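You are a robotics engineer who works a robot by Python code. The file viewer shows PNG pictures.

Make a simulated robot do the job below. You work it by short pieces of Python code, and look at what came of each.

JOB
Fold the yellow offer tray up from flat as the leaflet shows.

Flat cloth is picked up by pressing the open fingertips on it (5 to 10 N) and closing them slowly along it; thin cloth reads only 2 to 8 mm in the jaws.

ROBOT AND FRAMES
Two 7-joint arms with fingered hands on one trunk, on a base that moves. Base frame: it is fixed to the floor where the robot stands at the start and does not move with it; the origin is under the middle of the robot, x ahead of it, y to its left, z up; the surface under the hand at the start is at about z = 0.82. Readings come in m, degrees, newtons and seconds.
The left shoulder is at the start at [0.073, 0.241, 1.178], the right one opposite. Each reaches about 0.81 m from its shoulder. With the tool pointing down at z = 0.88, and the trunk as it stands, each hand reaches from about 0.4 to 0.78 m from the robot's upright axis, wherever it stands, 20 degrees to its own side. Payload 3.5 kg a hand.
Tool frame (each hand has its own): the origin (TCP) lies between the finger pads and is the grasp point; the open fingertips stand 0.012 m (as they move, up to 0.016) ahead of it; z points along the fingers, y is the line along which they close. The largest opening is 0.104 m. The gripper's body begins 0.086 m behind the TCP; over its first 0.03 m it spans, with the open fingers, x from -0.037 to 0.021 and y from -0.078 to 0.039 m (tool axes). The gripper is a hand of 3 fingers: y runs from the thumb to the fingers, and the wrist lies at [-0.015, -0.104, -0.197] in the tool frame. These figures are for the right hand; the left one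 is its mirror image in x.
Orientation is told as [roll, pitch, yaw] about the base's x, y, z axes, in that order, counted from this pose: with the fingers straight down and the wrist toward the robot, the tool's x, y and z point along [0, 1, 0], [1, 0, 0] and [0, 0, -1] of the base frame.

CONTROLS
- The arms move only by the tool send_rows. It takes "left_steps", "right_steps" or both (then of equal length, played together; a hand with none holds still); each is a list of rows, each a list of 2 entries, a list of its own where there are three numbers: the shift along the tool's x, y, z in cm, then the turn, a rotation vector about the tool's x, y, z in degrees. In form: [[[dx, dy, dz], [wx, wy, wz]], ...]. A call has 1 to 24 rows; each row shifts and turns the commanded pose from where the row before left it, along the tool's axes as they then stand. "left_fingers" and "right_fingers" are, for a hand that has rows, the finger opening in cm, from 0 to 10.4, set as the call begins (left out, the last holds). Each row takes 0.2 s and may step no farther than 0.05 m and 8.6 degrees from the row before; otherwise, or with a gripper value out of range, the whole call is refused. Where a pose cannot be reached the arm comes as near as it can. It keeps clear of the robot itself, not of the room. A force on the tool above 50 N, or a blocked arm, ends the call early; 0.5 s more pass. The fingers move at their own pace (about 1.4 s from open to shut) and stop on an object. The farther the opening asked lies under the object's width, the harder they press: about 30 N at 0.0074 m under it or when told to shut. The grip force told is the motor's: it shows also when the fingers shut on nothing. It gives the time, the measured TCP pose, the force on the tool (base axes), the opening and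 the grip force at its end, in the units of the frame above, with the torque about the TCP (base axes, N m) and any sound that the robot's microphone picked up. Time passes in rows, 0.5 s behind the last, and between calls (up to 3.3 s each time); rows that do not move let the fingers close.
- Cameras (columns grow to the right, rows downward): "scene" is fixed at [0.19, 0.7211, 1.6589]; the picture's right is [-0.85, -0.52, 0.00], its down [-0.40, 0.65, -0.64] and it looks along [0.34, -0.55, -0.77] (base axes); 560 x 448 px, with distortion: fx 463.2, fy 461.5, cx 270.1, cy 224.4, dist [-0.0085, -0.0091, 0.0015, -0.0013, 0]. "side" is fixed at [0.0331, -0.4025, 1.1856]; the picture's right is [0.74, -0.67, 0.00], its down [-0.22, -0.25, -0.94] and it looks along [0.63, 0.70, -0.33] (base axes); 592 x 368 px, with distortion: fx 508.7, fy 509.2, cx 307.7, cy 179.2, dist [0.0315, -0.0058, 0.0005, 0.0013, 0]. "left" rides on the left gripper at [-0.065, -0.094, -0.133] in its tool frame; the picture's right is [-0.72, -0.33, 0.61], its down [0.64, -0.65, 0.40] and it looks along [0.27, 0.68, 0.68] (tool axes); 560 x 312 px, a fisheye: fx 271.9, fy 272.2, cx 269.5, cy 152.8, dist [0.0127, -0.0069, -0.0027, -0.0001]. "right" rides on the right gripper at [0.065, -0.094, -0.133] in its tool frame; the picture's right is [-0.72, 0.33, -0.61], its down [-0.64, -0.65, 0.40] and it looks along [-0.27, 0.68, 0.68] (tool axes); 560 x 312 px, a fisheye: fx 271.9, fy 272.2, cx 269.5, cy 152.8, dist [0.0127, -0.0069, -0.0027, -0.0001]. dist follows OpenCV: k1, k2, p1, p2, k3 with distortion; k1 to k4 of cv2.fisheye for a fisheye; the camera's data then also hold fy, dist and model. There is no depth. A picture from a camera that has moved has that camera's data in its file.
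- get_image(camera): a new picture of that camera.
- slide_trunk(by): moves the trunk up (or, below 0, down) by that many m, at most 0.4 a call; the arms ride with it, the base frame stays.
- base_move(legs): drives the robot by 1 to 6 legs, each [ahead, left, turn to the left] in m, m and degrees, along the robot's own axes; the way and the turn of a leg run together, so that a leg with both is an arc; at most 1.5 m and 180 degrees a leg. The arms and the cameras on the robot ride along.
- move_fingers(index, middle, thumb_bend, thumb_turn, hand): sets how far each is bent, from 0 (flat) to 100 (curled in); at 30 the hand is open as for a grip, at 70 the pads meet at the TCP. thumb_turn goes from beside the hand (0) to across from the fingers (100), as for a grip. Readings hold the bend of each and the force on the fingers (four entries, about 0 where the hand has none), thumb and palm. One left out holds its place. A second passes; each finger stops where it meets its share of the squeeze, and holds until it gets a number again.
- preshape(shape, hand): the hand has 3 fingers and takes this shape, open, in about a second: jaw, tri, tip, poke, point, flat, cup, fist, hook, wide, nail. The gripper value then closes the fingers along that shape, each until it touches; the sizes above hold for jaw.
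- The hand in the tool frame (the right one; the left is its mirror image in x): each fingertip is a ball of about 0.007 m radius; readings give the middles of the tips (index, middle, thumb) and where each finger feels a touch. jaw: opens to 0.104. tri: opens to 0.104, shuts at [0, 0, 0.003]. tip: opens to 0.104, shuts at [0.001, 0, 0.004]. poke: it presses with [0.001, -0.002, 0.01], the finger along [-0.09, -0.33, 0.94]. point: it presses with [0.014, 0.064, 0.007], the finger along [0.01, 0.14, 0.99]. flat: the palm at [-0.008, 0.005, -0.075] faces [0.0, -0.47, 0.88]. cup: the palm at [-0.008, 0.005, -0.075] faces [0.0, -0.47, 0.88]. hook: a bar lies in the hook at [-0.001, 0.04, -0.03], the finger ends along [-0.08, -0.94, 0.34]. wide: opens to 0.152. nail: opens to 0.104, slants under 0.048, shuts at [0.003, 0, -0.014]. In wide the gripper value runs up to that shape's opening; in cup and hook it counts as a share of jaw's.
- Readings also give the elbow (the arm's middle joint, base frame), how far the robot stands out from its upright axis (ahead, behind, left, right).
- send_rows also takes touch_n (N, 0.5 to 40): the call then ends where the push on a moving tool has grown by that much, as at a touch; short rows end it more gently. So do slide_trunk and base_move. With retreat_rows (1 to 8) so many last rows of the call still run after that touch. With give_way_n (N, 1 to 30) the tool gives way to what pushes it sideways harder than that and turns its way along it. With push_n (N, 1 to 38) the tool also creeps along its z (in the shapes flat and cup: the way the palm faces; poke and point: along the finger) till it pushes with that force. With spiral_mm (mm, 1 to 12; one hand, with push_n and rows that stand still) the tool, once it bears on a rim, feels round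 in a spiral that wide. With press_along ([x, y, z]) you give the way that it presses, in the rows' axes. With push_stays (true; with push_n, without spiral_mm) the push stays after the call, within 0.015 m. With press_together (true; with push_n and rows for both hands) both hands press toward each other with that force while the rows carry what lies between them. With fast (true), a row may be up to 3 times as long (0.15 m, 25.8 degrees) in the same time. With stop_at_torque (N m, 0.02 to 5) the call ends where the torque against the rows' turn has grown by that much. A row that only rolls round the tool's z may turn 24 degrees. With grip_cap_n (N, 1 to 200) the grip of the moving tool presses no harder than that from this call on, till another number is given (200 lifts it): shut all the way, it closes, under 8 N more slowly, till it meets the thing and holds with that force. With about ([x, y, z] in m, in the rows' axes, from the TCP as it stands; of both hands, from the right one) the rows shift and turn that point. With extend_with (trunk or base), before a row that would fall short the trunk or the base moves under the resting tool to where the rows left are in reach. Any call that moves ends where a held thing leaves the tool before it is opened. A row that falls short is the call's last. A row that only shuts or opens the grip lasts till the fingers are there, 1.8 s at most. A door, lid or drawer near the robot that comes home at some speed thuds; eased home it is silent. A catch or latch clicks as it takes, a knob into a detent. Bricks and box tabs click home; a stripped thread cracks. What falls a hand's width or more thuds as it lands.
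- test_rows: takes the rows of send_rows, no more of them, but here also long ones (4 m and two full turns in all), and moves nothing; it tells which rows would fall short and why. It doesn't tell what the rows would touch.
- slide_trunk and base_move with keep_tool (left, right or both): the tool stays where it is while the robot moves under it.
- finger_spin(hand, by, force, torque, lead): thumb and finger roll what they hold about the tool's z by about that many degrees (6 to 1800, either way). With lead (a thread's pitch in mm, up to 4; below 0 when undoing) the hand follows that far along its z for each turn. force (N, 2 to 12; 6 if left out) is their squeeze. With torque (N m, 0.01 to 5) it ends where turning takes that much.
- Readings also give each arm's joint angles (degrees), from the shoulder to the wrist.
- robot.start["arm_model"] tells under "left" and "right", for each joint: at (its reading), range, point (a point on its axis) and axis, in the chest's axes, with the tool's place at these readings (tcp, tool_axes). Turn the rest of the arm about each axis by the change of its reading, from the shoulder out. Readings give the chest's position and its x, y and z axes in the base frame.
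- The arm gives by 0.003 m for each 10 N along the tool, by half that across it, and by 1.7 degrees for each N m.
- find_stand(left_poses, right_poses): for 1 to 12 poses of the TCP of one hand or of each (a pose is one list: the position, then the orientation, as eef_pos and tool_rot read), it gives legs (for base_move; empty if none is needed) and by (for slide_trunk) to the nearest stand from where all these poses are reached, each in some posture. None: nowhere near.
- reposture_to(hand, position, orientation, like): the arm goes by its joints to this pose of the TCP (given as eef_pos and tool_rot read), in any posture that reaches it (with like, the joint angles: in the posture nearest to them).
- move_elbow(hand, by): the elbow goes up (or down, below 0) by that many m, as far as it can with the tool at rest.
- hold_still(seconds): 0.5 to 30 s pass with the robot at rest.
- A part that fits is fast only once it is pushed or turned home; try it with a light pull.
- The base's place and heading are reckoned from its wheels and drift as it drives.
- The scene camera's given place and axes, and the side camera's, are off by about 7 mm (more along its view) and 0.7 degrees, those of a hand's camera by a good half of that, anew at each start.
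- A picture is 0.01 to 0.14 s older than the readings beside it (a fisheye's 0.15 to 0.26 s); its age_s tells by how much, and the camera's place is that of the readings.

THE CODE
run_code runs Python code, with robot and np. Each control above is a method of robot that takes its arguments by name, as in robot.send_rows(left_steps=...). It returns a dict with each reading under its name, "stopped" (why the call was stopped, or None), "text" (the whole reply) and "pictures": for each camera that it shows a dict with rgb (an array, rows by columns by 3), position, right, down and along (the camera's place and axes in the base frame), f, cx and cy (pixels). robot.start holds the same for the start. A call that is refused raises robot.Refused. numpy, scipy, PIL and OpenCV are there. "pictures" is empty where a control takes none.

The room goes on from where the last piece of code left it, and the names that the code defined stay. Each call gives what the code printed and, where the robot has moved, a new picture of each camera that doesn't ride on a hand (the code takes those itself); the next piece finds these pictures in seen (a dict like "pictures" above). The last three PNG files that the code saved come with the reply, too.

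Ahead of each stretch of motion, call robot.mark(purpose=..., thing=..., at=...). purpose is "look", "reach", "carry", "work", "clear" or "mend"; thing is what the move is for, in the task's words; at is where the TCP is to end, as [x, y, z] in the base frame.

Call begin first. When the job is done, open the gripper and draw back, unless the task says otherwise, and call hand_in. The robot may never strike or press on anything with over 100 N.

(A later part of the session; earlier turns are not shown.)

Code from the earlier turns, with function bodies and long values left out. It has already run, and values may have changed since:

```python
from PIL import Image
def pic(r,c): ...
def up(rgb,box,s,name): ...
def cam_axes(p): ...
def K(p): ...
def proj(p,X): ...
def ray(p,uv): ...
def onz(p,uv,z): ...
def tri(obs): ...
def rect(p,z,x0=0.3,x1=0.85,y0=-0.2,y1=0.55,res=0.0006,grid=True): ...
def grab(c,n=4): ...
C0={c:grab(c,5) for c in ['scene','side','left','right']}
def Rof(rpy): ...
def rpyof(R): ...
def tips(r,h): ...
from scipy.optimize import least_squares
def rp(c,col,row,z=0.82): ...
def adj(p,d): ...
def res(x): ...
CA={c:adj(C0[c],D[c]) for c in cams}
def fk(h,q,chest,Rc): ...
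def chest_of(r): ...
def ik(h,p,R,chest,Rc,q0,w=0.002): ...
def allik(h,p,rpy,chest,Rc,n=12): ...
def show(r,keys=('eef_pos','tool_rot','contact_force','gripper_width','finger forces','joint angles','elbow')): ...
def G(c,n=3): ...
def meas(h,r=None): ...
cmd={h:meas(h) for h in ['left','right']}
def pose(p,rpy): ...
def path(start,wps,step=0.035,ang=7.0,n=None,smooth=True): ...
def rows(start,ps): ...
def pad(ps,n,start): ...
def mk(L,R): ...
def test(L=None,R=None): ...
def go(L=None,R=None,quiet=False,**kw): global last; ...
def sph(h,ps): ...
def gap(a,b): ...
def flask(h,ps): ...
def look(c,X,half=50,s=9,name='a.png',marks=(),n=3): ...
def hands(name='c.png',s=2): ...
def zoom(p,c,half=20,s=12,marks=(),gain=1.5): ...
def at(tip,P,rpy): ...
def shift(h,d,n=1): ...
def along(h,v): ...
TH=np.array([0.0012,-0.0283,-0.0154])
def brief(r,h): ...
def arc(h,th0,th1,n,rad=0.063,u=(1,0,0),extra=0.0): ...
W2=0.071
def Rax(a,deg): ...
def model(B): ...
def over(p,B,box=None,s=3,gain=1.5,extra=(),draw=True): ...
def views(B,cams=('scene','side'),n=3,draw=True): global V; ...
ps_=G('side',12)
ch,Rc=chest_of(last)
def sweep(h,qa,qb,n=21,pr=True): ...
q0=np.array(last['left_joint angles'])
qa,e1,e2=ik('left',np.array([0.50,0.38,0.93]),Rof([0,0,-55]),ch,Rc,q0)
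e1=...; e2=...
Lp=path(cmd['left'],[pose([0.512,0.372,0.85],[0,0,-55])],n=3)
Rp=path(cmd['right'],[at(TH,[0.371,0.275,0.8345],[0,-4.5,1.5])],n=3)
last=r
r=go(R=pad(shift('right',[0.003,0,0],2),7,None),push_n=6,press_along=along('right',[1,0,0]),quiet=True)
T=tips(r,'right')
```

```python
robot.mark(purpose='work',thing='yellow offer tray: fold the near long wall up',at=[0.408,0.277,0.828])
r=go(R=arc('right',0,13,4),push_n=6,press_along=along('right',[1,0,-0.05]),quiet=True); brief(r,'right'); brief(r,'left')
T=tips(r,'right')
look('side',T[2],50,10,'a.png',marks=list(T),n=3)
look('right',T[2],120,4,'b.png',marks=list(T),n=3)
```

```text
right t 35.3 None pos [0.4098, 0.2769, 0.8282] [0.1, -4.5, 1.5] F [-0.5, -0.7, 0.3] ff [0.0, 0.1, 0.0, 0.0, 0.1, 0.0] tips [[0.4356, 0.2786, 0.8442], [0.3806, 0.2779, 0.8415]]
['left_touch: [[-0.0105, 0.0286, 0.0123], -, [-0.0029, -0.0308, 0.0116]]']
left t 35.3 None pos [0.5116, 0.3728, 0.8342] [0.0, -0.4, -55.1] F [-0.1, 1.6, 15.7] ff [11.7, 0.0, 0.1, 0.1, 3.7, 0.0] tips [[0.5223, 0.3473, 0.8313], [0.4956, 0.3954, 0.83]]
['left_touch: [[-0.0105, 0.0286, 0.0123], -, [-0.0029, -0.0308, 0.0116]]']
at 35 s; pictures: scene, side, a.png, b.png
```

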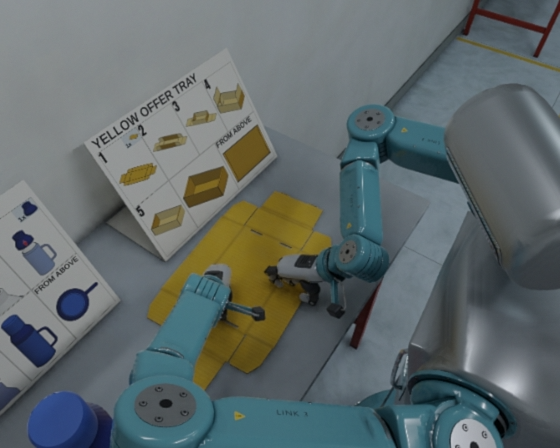

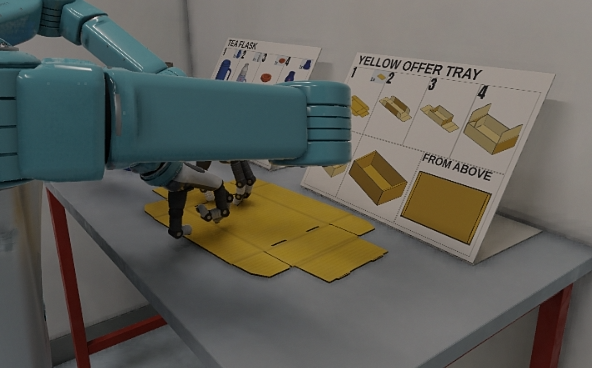

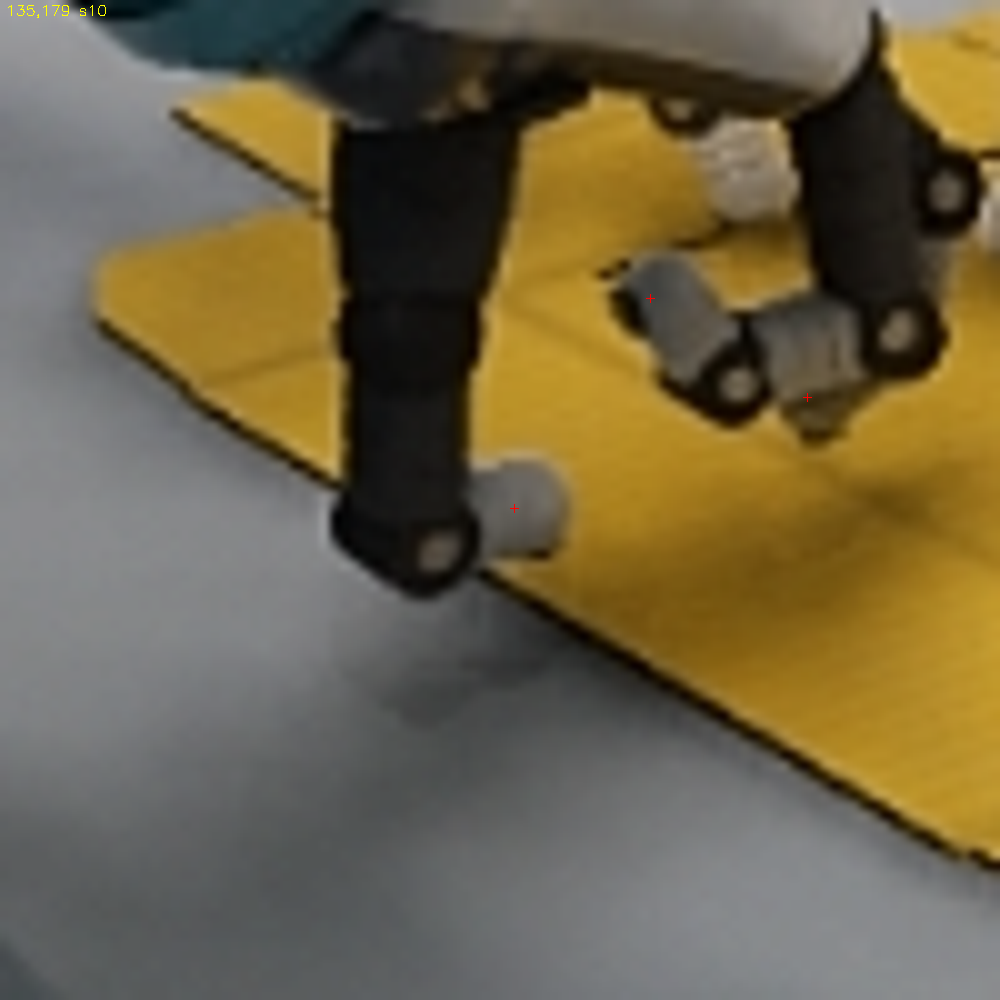

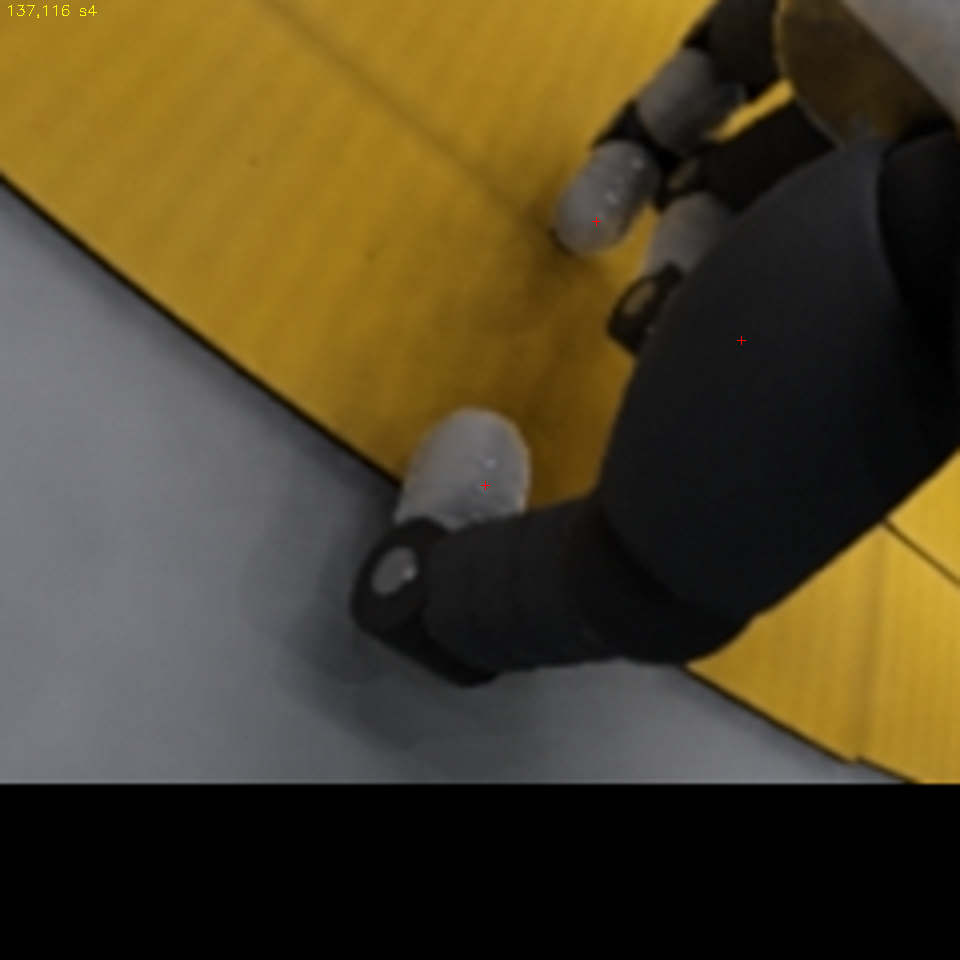

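```python
p2=G('side',12)
a=np.vstack([zoom(p,(270,255),50,12,gain=1.6)[300:950] for p in (ps_,p2)])
Image.fromarray(a).save('a.png')
def edge_rows(p,cols,r0,r1):
    out=[]
    for c in cols:
        v=p['rgb'][r0:r1,c].astype(float).sum(1); i=v.argmin(); w=np.maximum(0,v[i-2:i+3].max()-v[i-2:i+3]); out.append(round(r0+i-2+(w*np.arange(5)).sum()/w.sum(),2))
    return out
for p in (ps_,p2): print(edge_rows(p,[210,220,235,245,255],250,282),edge_rows(p,[305,315,345,370],255,290))
```

```text
[np.float64(254.26), np.float64(260.05), np.float64(267.42), np.float64(272.53), np.float64(275.46)] [np.float64(272.38), np.float64(277.31), np.float64(275.02), np.float64(261.48)]
[np.float64(252.38), np.float64(258.17), np.float64(266.14), np.float64(271.08), np.float64(274.6)] [np.float64(271.12), np.float64(275.96), np.float64(275.25), np.float64(261.0)]
at 35 s; pictures: a.png
```

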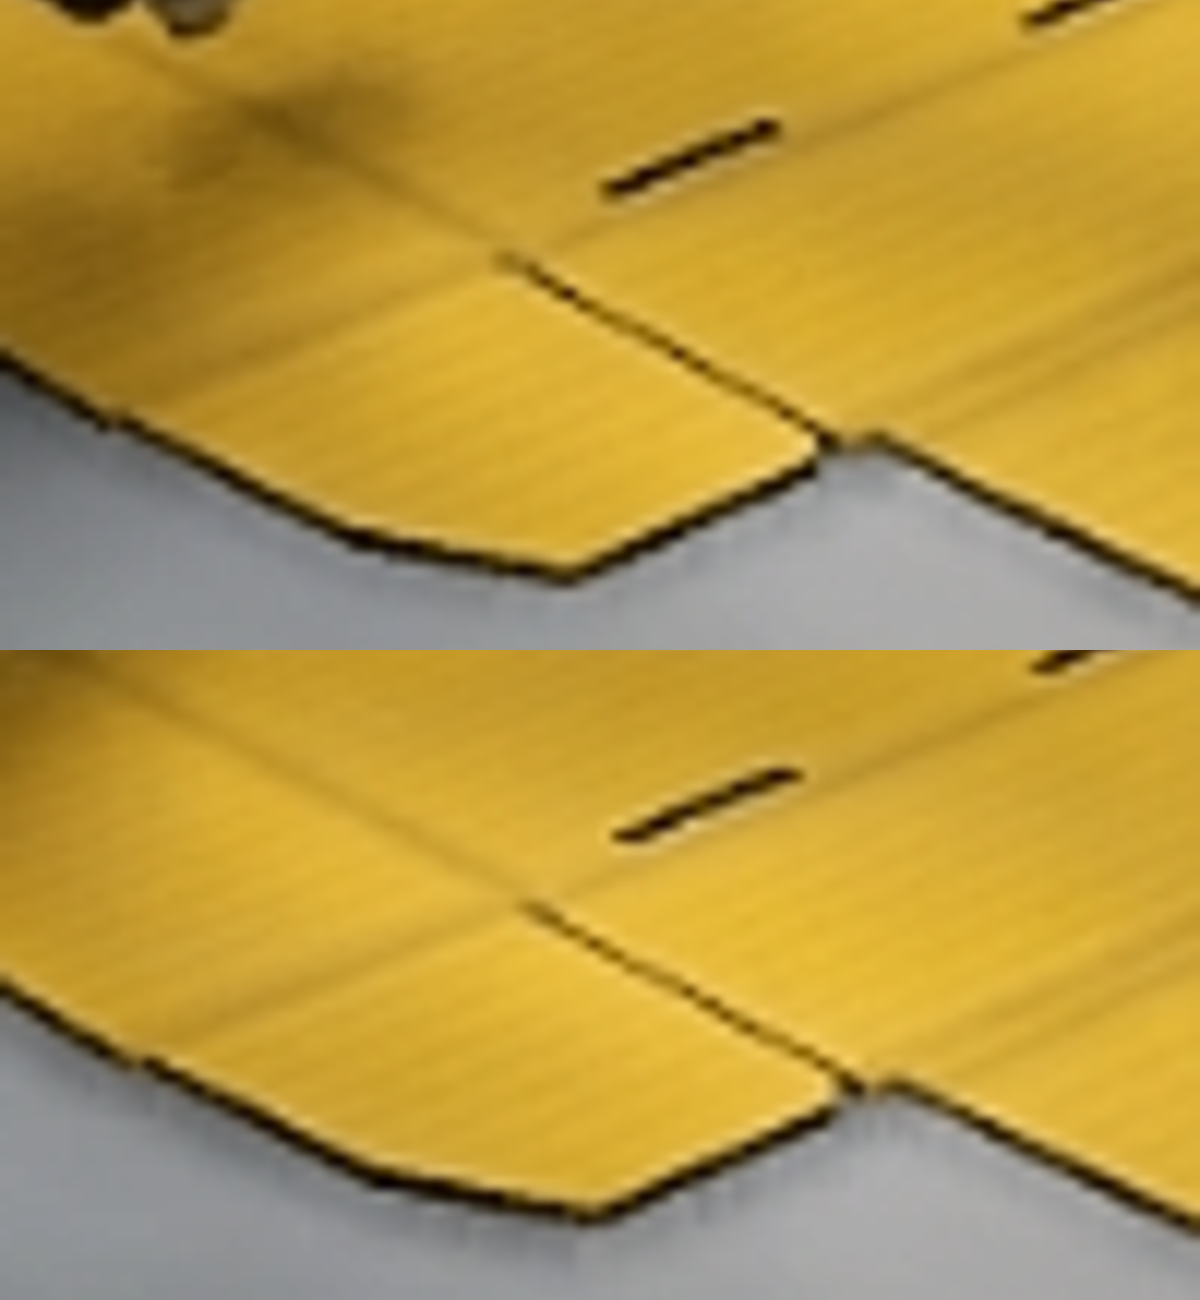

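```python
from scipy.ndimage import map_coordinates, gaussian_filter
def samp(p,X,sig=0.7):
    uv=proj(p,X); im=gaussian_filter(p['rgb'].astype(float),(sig,sig,0)); 
    return np.stack([map_coordinates(im[...,k],[uv[:,1],uv[:,0]],order=1) for k in range(3)],1)
def gridpts(x0,x1,y0,y1,d=0.001):
    X,Y=np.meshgrid(np.arange(x0,x1,d),np.arange(y0,y1,d)); return np.stack([X.ravel(),Y.ravel(),np.zeros(X.size)],1)
def place(P_,x,y,yaw,N=0):
    Q=P_.copy(); m=Q[:,0]<-W2; d=Q[m,0]+W2; Q[m,0]=-W2+d*np.cos(np.radians(N)); Q[m,2]=-d*np.sin(np.radians(N))
    return Q@Rax([0,0,1],yaw).T+[x,y,0.8224]
A_=np.vstack([gridpts(-0.068,0.14,-0.26,-0.10),gridpts(0.1,0.14,-0.1,0.0)]); A_=A_[~((A_[:,0]>0.085)&(A_[:,1]<-0.195))]
Bp=np.vstack([gridpts(-0.142,-0.12,-0.19,-0.07),gridpts(-0.12,-0.08,-0.19,-0.175)])
def nrm(a): a=a-a.mean(0); return (a/a.std()).ravel()
ref=C0['side']; refc=CA['side']
for p in (ps_,p2):
    a0=nrm(samp(refc,place(A_,0.5145,0.284,0))); b0=nrm(samp(refc,place(Bp,0.5145,0.284,0)))
    s=least_squares(lambda v:nrm(samp(p,place(A_,*v)))-a0,[0.517,0.284,1.4],x_scale=[.001,.001,.3],diff_step=None,method='lm'); v=s.x
    s2=least_squares(lambda n:nrm(samp(p,place(Bp,*v,n[0])))-b0,[0.5],method='lm',diff_step=0.05); print(np.round(v,4),s2.x)
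```

```text
[0.5174 0.2852 1.3275] [-0.07206378]
[0.5186 0.2852 1.8104] [0.59680143]
at 35 s; pictures: none, as the robot has not moved
```

```python
B=dict(x=0.5186,y=0.2852,yaw=1.8,N=0.6)
robot.mark(purpose='mend',thing='yellow offer tray: nail under the near wall',at=[0.408,0.277,0.814])
r=go(L=shift('left',[0,0,0],2),push_n=22,push_stays=True,press_along=along('left',[0,0,-1]),quiet=True); brief(r,'left')
cmd['right']=meas('right')
r=go(R=path(cmd['right'],[pose([0.401,0.277,0.823],[0,-5.5,2]),pose([0.400,0.277,0.8155],[0,-5.5,2])],n=3),quiet=True); brief(r,'right')
r=go(R=shift('right',[0,0,0],2)+shift('right',[0.0085,0,0],5),push_n=3,press_along=along('right',[0,0,-1]),quiet=True); brief(r,'right'); print(r['right_fingertips'])
T=tips(r,'right')
look('side',T[2],30,16,'a.png',marks=list(T),n=3)
look('right',T[2],60,8,'b.png',marks=list(T),n=3)
```

```text
left t 36.1 None pos [0.5115, 0.3727, 0.8343] [0.1, 0.0, -55.0] F [2.1, 2.5, 21.7] ff [5.3, 0.0, 0.0, 0.0, 16.9, 0.1] tips [[0.5222, 0.3473, 0.8312], [0.4955, 0.3953, 0.8303]]
['left_touch: [[-0.0103, 0.0285, 0.0132], -, [-0.0034, -0.0306, 0.0122]]']
right t 38.0 None pos [0.4016, 0.2776, 0.8158] [0.0, -5.6, 2.0] F [-0.5, 0.1, 0.9] ff [0.0, 0.0, 0.0, 0.1, 0.3, 0.0] tips [[0.4271, 0.2795, 0.8323], [0.3722, 0.2784, 0.8285]]
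['left_touch: [[-0.0097, 0.0283, 0.0124], -, [-0.0025, -0.0318, 0.0122]]', 'right_touch: [-, -, [-0.0023, -0.0301, -0.0066]]']
right t 40.0 None pos [0.4078, 0.2772, 0.8157] [0.0, -5.2, 1.9] F [-5.6, 0.3, 5.2] ff [0.1, 0.0, 0.0, 0.0, 8.0, 0.1] tips [[0.4334, 0.279, 0.832], [0.3778, 0.2785, 0.8281]]
['left_touch: [[-0.0095, 0.0277, 0.0118], -, [-0.0036, -0.0312, 0.0124]]', 'right_touch: [-, -, [-0.0009, -0.0276, -0.0083]]']
[[0.001, 0.027, -0.0139], [-0.0093, -0.0046, -0.0473], [0.0023, -0.0287, -0.0151]]
at 40 s; pictures: scene, side, a.png, b.png
```

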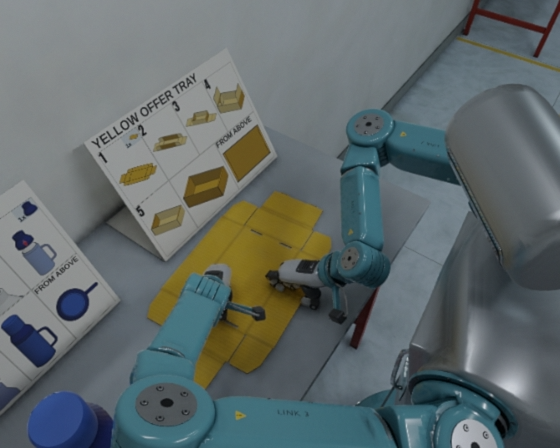

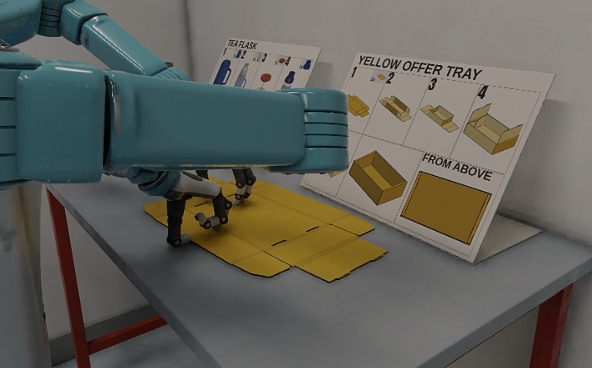

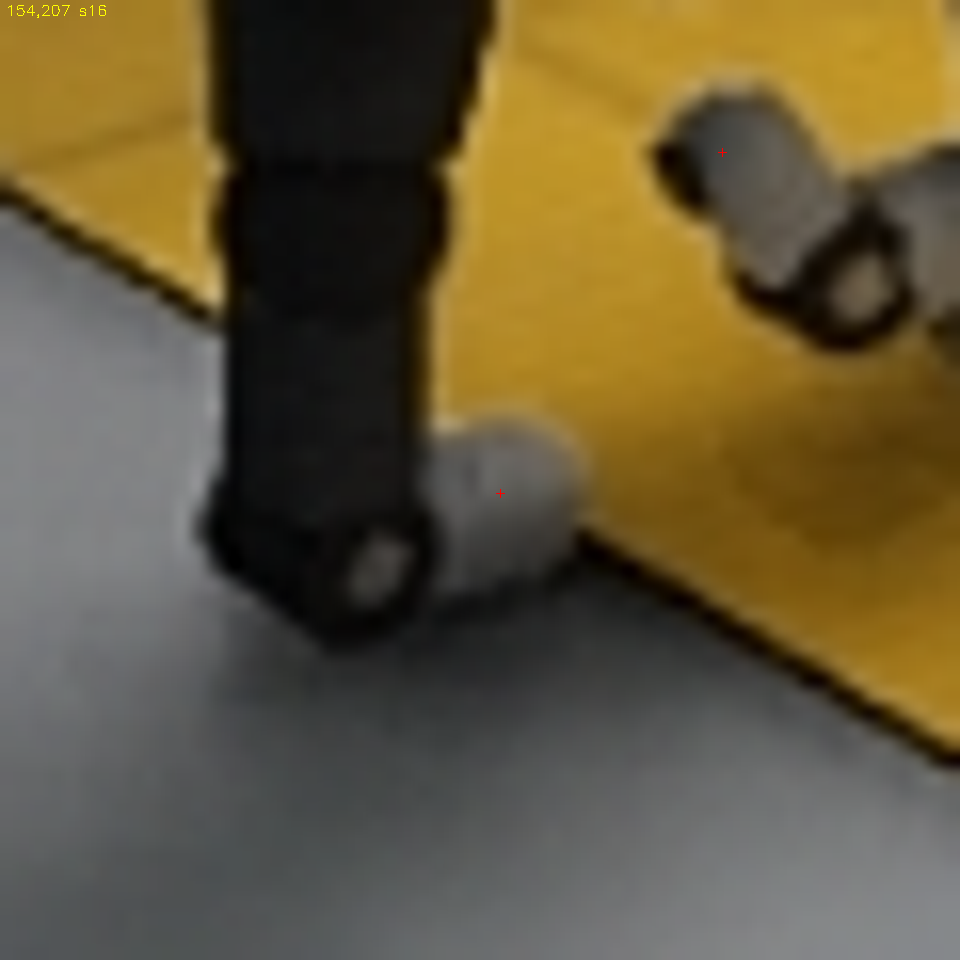

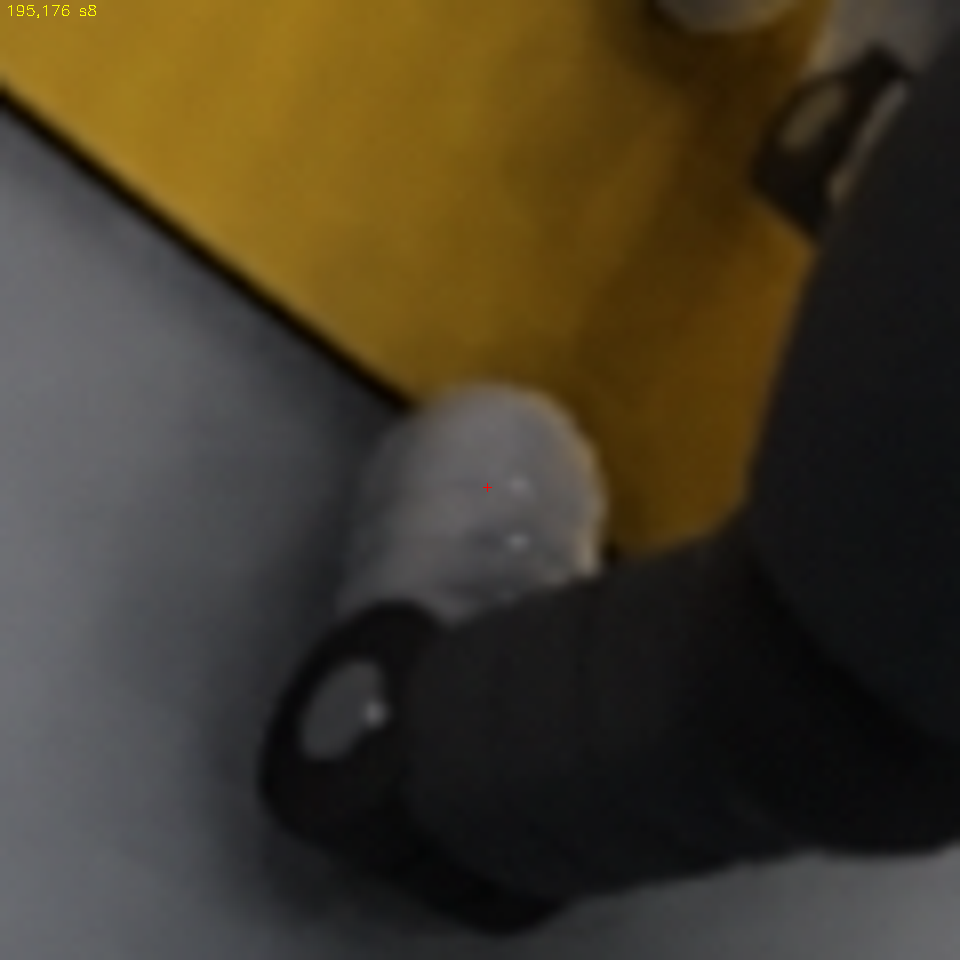

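```python
robot.mark(purpose='work',thing='yellow offer tray: fold the near long wall up',at=[0.408,0.277,0.823])
r=go(R=arc('right',0,6.5,3),push_n=8,press_along=along('right',[1,0,0]),quiet=True); brief(r,'right'); print(r['right_fingertips']); brief(r,'left')
T=tips(r,'right')
look('side',T[2],30,16,'a.png',marks=list(T),n=3)
look('right',T[2],60,8,'b.png',marks=list(T),n=3)
```

```text
right t 41.1 None pos [0.4084, 0.2767, 0.8204] [-0.1, -5.4, 2.1] F [-6.3, -1.3, -1.6] ff [0.0, 0.0, 0.1, 0.0, 6.0, 0.0] tips [[0.4339, 0.2787, 0.8368], [0.3783, 0.2779, 0.8327]]
['left_touch: [[-0.0092, 0.0289, 0.0121], -, [-0.0024, -0.0315, 0.0118]]', 'right_touch: [-, -, [-0.001, -0.0237, -0.0069]]']
[[0.001, 0.027, -0.0139], [-0.0093, -0.0046, -0.0473], [0.0023, -0.0287, -0.0151]]
left t 41.1 None pos [0.5117, 0.3724, 0.8342] [0.2, 0.0, -55.0] F [2.6, 0.5, 22.3] ff [8.5, 0.3, 0.0, 0.0, 13.3, 0.0] tips [[0.5224, 0.347, 0.8311], [0.4957, 0.395, 0.8302]]
['left_touch: [[-0.0092, 0.0289, 0.0121], -, [-0.0024, -0.0315, 0.0118]]', 'right_touch: [-, -, [-0.001, -0.0237, -0.0069]]']
at 41 s; pictures: scene, side, a.png, b.png
```

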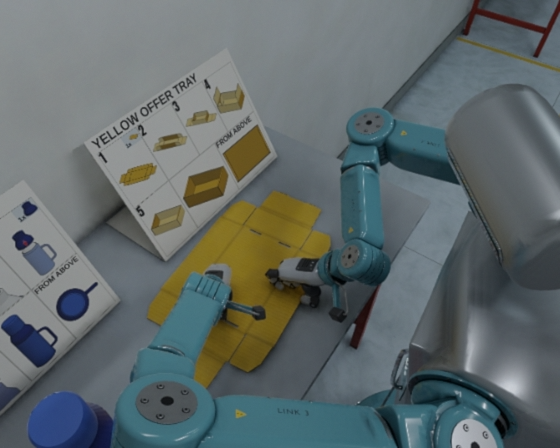

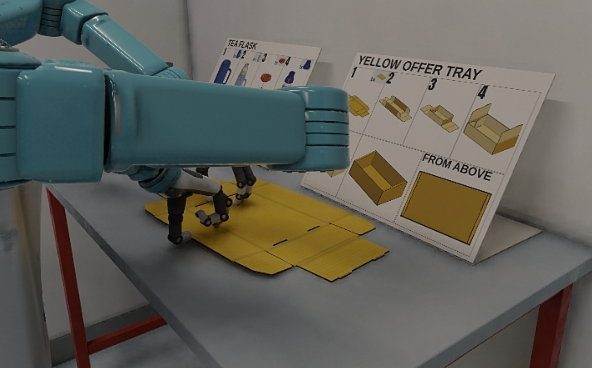

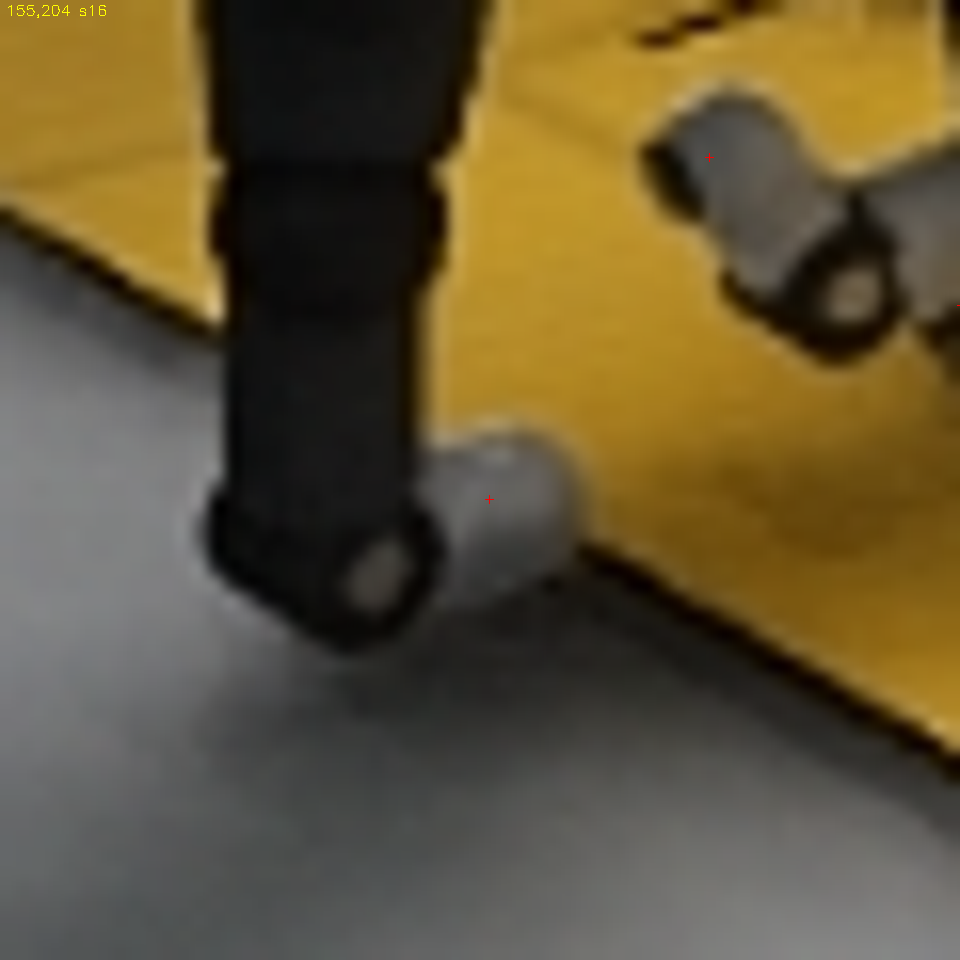

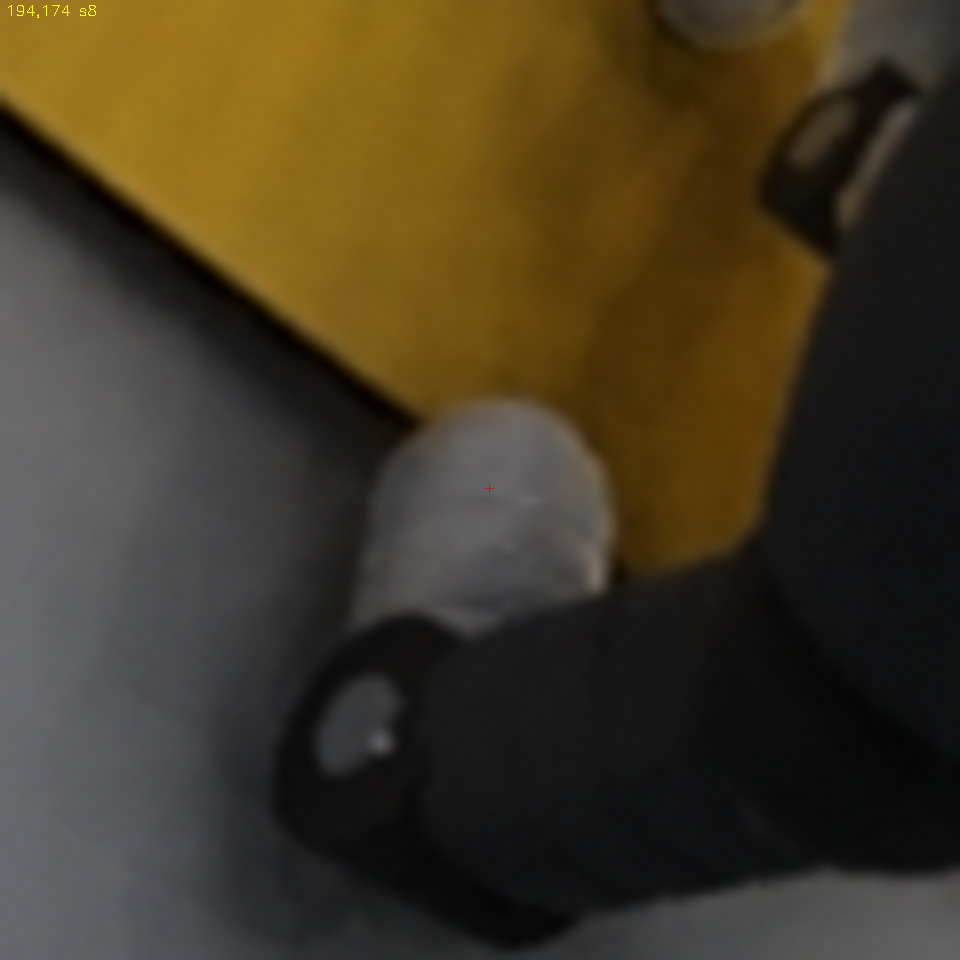

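```python
def rad(th,u=(1,0,0)): t=np.radians(th); return np.array(u,float)*np.cos(t)-np.array([0,0,np.sin(t)])
ps=shift('right',[0.0005,0,0],2); p0=cmd['right']; cmd['right']=ps[-1]; ps+=arc('right',4.5,16,6,extra=0.0005); cmd['right']=p0
r=go(R=ps,push_n=11,press_along=along('right',rad(9)),quiet=True); brief(r,'right'); print(r['right_fingertips']); brief(r,'left')
T=tips(r,'right')
look('side',T[2],50,10,'a.png',marks=list(T),n=3)
look('right',T[2],60,8,'b.png',marks=list(T),n=3)
```

```text
right t 43.2 None pos [0.4263, 0.2773, 0.8307] [0.0, -5.6, 1.9] F [-0.3, -0.2, 0.9] ff [0.0, 0.1, 0.0, 0.0, 0.0, 0.0] tips [[0.4518, 0.2791, 0.8472], [0.397, 0.2777, 0.8434]]
['left_touch: [[-0.0101, 0.0291, 0.0119], -, [-0.0029, -0.0315, 0.0125]]']
[[0.001, 0.027, -0.0139], [-0.0093, -0.0046, -0.0473], [0.0014, -0.0279, -0.0155]]
left t 43.2 None pos [0.512, 0.372, 0.8349] [0.2, -0.3, -54.9] F [4.3, 1.2, 22.3] ff [9.7, 0.0, 0.0, 0.0, 12.5, 0.0] tips [[0.5228, 0.3466, 0.8319], [0.4959, 0.3945, 0.8308]]
['left_touch: [[-0.0101, 0.0291, 0.0119], -, [-0.0029, -0.0315, 0.0125]]']
at 43 s; pictures: scene, side, a.png, b.png
```

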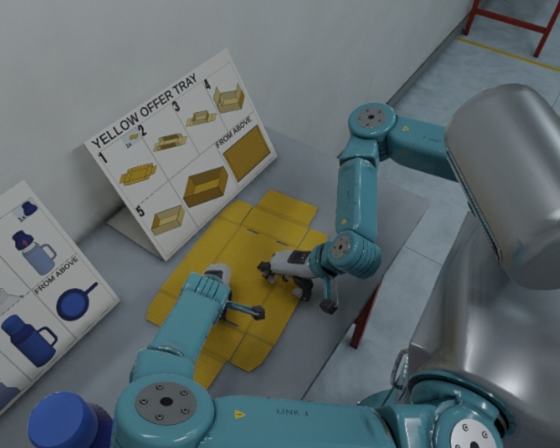

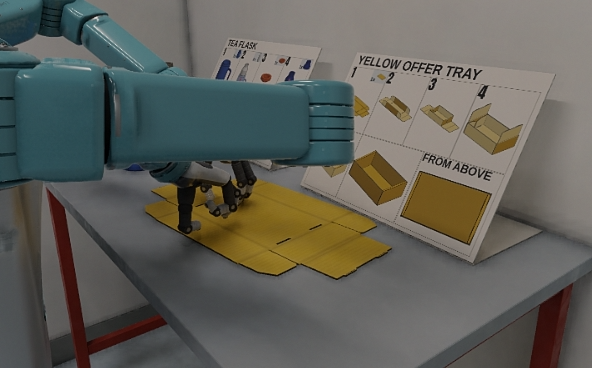

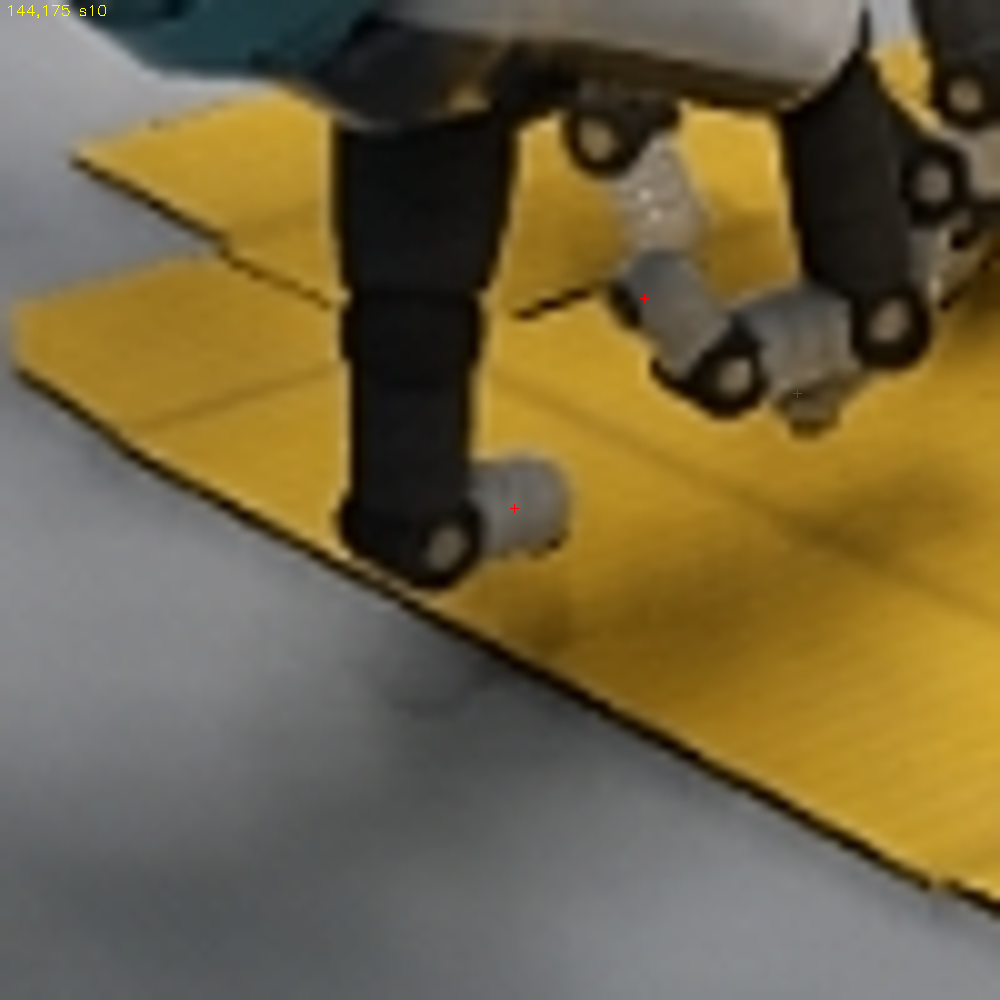

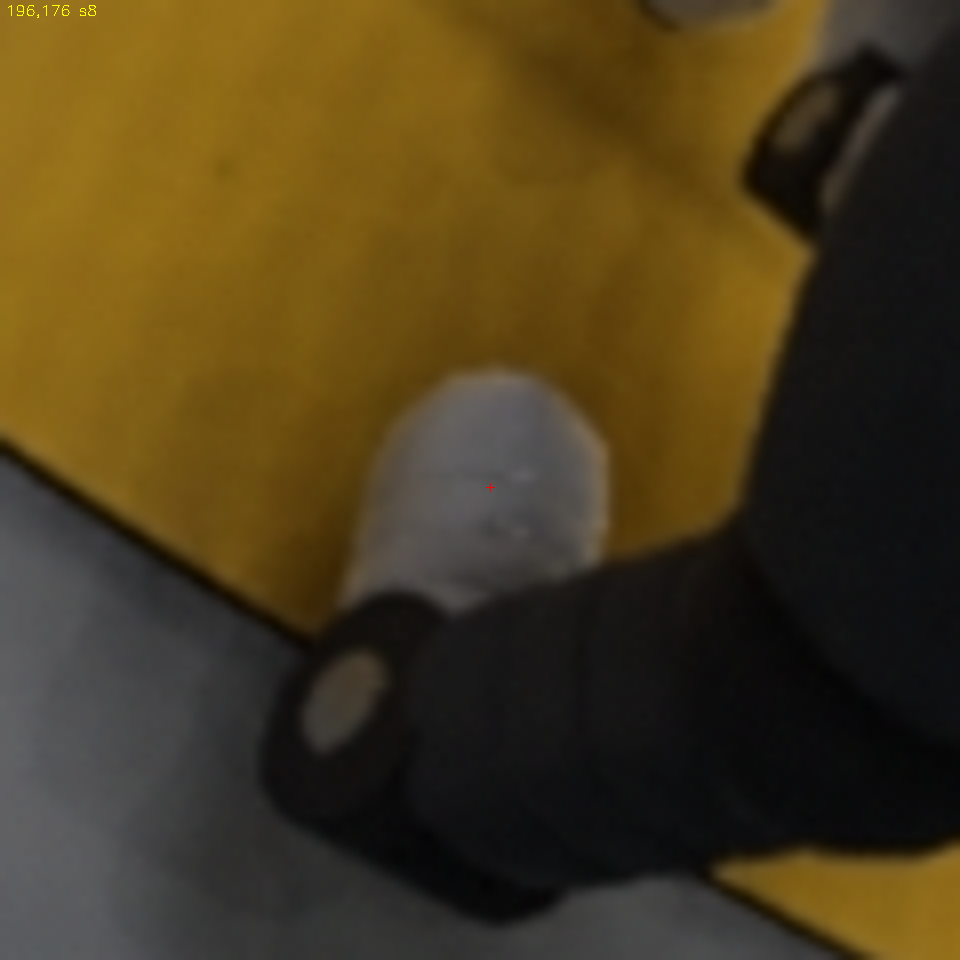

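```python
p2=G('side',8)
def regside(p,v0):
    a0=nrm(samp(refc,place(A_,0.5145,0.284,0))); b0=nrm(samp(refc,place(Bp,0.5145,0.284,0)))
    s=least_squares(lambda v:nrm(samp(p,place(A_,*v)))-a0,v0,x_scale=[.001,.001,.3],method='lm'); v=s.x
    s2=least_squares(lambda n:nrm(samp(p,place(Bp,*v,n[0])))-b0,[0.5],method='lm',diff_step=0.05); print(np.round(v,4),s2.x,s.cost)
    return v
v=regside(p2,[0.521,0.286,3.0]); B=dict(x=v[0],y=v[1],yaw=v[2],N=0.6)
def bp(x,y,z=0.): return Rax([0,0,1],B['yaw'])@np.array([x,y,0.])+[B['x'],B['y'],z]
print(bp(0.1343,-0.02),bp(-0.071,0.04),bp(-0.1343,0.04))
ch,Rc=chest_of(last)
for tgt in [pose(bp(-0.097,0.04,0.834),[0,0,-70]),pose(bp(-0.097,0.04,0.834),[0,0,-55]),pose(bp(-0.097,0.055,0.834),[0,0,-60])]:
    q,e1,e2=ik('left',tgt[0],tgt[1],ch,Rc,np.array(last['left_joint angles'])); print(np.round(q),round(e1,4),round(e2,1))
    print([gap(tgt,pose([x,0.275,z],[0,4,3])) for x,z in [(0.635,0.815),(0.62,0.89),(0.585,0.95)]])
for x,z in [(0.635,0.815),(0.62,0.89),(0.585,0.95)]:
    q,e1,e2=ik('right',np.array([x,0.275,z]),Rof([0,4,3]),ch,Rc,np.array(last['right_joint angles'])); print(np.round(q),round(e1,4),round(e2,1))
views(B)
```

```text
[0.5227 0.2857 3.9184] [0.59445691] 9946.172557337955
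[0.6580342 0.2749578 0.       ] [0.449114   0.32078838 0.        ] [0.38596197 0.31646277 0.        ]
[-60. 147.  54. 123.  68. -25.  31.] 0.0 0.0
[(np.float64(0.061), (1, 5)), (np.float64(0.067), (3, 5)), (np.float64(0.057), (4, 5))]
[-66. 145.  61. 128.  51. -40.  57.] 0.0 0.0
[(np.float64(0.062), (0, 5)), (np.float64(0.079), (1, 5)), (np.float64(0.071), (4, 5))]
[-64. 142.  59. 127.  56. -35.  46.] 0.0 0.0
[(np.float64(0.061), (0, 5)), (np.float64(0.08), (1, 5)), (np.float64(0.075), (4, 5))]
[ 94.   8. -93.  70.  53. -68.  68.] 0.0 0.0
[100.  10. -88.  78.  57. -77.  68.] 0.0 0.0
[105.  13. -84.  87.  60. -86.  71.] 0.0 0.0
at 43 s; pictures: a.png, b.png
```

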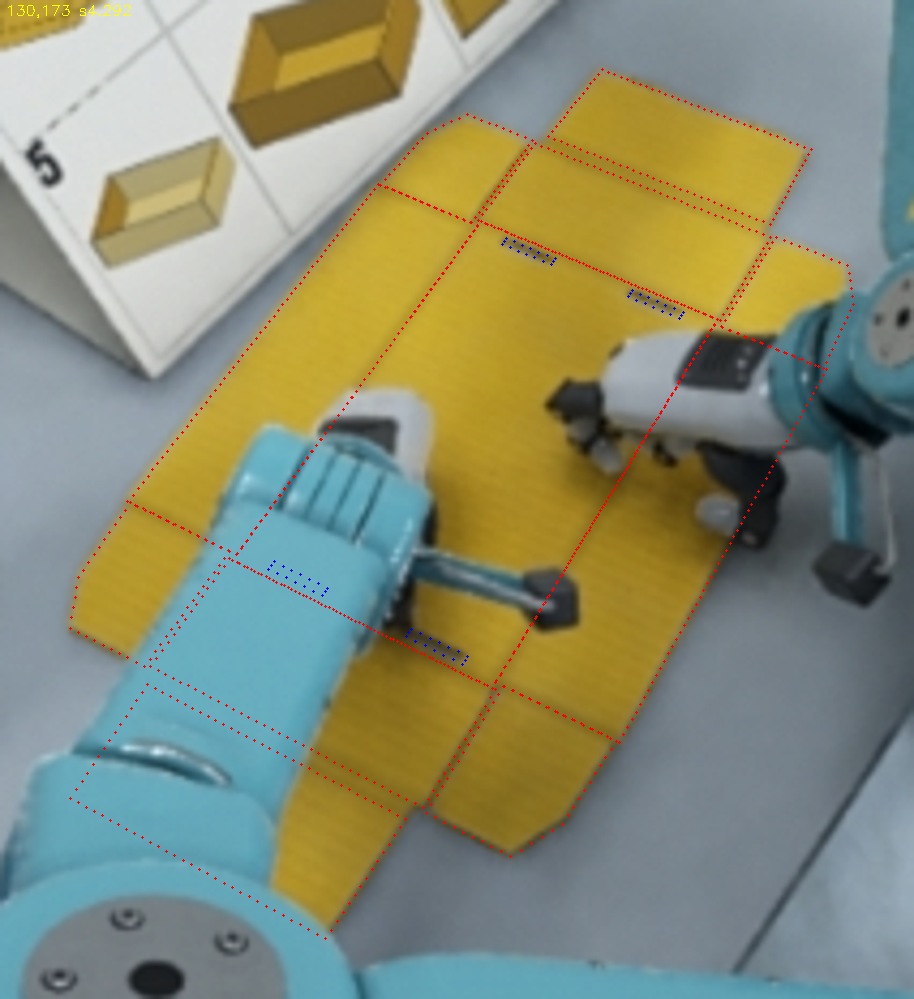

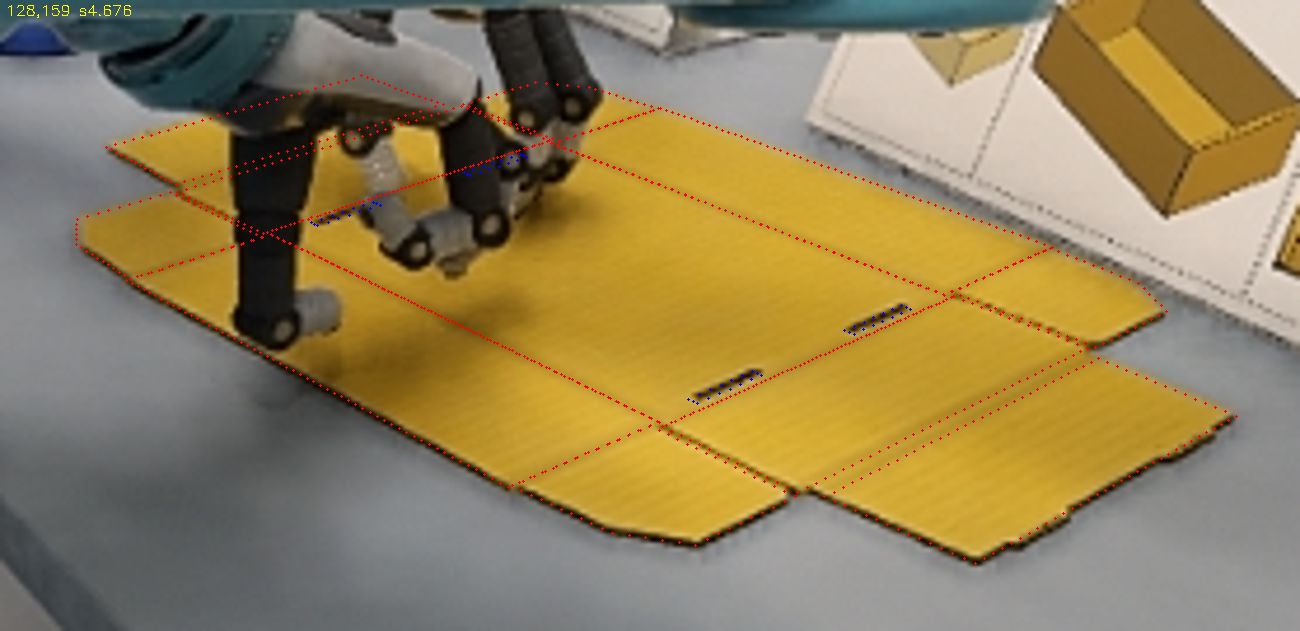

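```python
robot.mark(purpose='mend',thing='yellow offer tray: set the pads on it to slide it to the table edge',at=[0.517,0.375,0.833])
cmd['left']=meas('left'); cmd['right']=meas('right')
Lp=path(cmd['left'],[pose([0.515,0.374,0.848],[0,0,-54]),pose([0.517,0.375,0.846],[0,0,-53])],n=5)
Rp=path(cmd['right'],[pose([0.42,0.25,0.86],[0,-10,2]),pose([0.41,0.20,0.865],[0,-22,0])],n=5)
test(Lp,Rp)
r=go(Lp,Rp,left_fingers=9.0,right_fingers=4.8)
print(r['left_fingertips'],r['right_fingertips'])
cmd['left']=meas('left')
r=go(L=pad(shift('left',[0,0,-0.006],2),6,None),push_n=7,push_stays=True,press_along=along('left',[0,0,-1]),quiet=True); brief(r,'left'); print(r['left_fingertips'])
```

```text
right hand would fall short: row 5 (row 5: joint 4, 6 at its end (1 is at the shoulder); short by 0.006 m and 1.0 degrees; the last pose is in reach with the trunk moved by 0.05 m; with extend_with the robot looks for a place from which the rows are in reach)
left fingertips at the last pose, as now bent (base frame): [[0.527, 0.353, 0.83], [0.54, 0.363, 0.83], [0.499, 0.4, 0.832]]
right fingertips at the last pose, as now bent (base frame): [[0.43, 0.201, 0.889], [0.389, 0.191, 0.909], [0.379, 0.201, 0.87]]
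left err mm [ -1.9   1.6 -12.2] deg [ 0.3  0.1 -0.2]
right err mm [ 1.7  3.5 -0.5] deg [ 0.   1.1 -0.1]
t 44.7 stopped None
  left {'eef_pos': [0.5151, 0.3766, 0.8338], 'tool_rot': [0.1, 0.3, -53.2], 'contact_force': [-0.3, 0.6, 0.0], 'gripper_width': 0.0897, 'finger forces': [0.1, 0.5, 0.0, 0.1, 0.0, 0.1], 'joint angles': [-57.7, 144.4, 48.8, 109.4, 78.2, -22.7, 27.5], 'elbow': [0.3406, 0.67, 1.1779]}
  right {'eef_pos': [0.4117, 0.2035, 0.8645], 'tool_rot': [0.0, -20.9, -0.1], 'contact_force': [-0.5, -0.3, 0.6], 'gripper_width': 0.0481, 'finger forces': [0.1, 0.1, 0.0, 0.0, 0.0, 0.1], 'joint angles': [97.0, 20.0, -112.2, 143.8, 19.6, -114.4, 120.5], 'elbow': [0.3878, -0.0451, 1.0704]}
   > right hand out of reach, approached as far as the arm can: row 5 (row 5: joint 4, 6 at its end (1 is at the shoulder); short by 0.004 m and 1.0 degrees)
   > left joints allow a turn about the tool's z of: [0.0, 0.0]
   > right joints allow a turn about the tool's z of: [0.0, 0.0]
[[-0.0066, 0.052, 0.0047], [0.0109, 0.0535, 0.0036], [-0.0003, -0.0527, 0.0035]] [[0.0011, 0.0312, -0.0143], [-0.0093, -0.0046, -0.0473], [0.0011, -0.0325, -0.0135]]
left t 46.2 None pos [0.5153, 0.3751, 0.8346] [0.1, -0.5, -53.4] F [-3.3, 1.2, 9.0] ff [0.0, 8.4, 0.1, 0.0, 0.1, 0.1] tips [[0.541, 0.3294, 0.8303], [0.4837, 0.4172, 0.8306]]
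['left_touch: [-, [0.0095, 0.0511, 0.0125], -]']
[[-0.0066, 0.052, 0.0047], [0.0117, 0.0508, 0.0045], [-0.0003, -0.0527, 0.0035]]
at 46 s; pictures: scene, side
```

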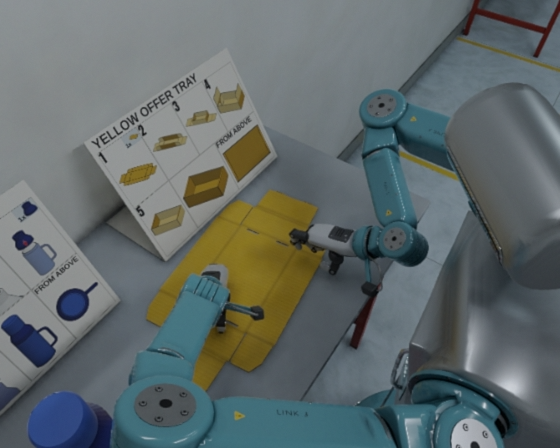

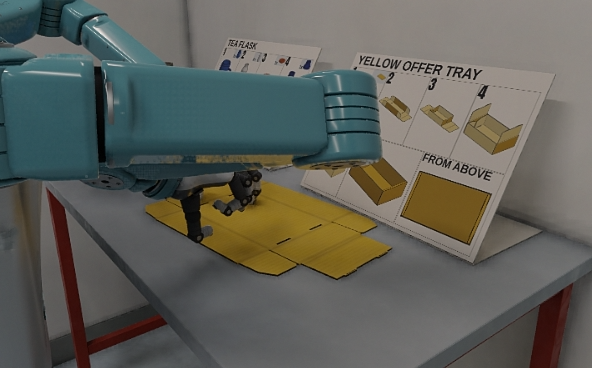

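```python
robot.mark(purpose='carry',thing='yellow offer tray: slide it to the table edge',at=[0.38,0.375,0.834])
r=robot.base_move(legs=[[-0.04,0,0]]); last=r; brief(r,'left'); print(r['robot x, y, heading'])
B=dict(B); B['x']-=0.04
views(B)
```

```text
left t 47.7 None pos [0.4767, 0.3754, 0.8335] [0.0, -0.3, -53.2] F [-0.2, -1.3, 7.4] ff [0.0, 7.2, 0.1, 0.1, 0.1, 0.0] tips [[0.5026, 0.3298, 0.8291], [0.4449, 0.4174, 0.8297]]
['left_touch: [-, [0.0094, 0.0549, 0.0119], -]']
[-0.0394, 0.2718, 0.6]
at 48 s; pictures: scene, side, a.png, b.png
```

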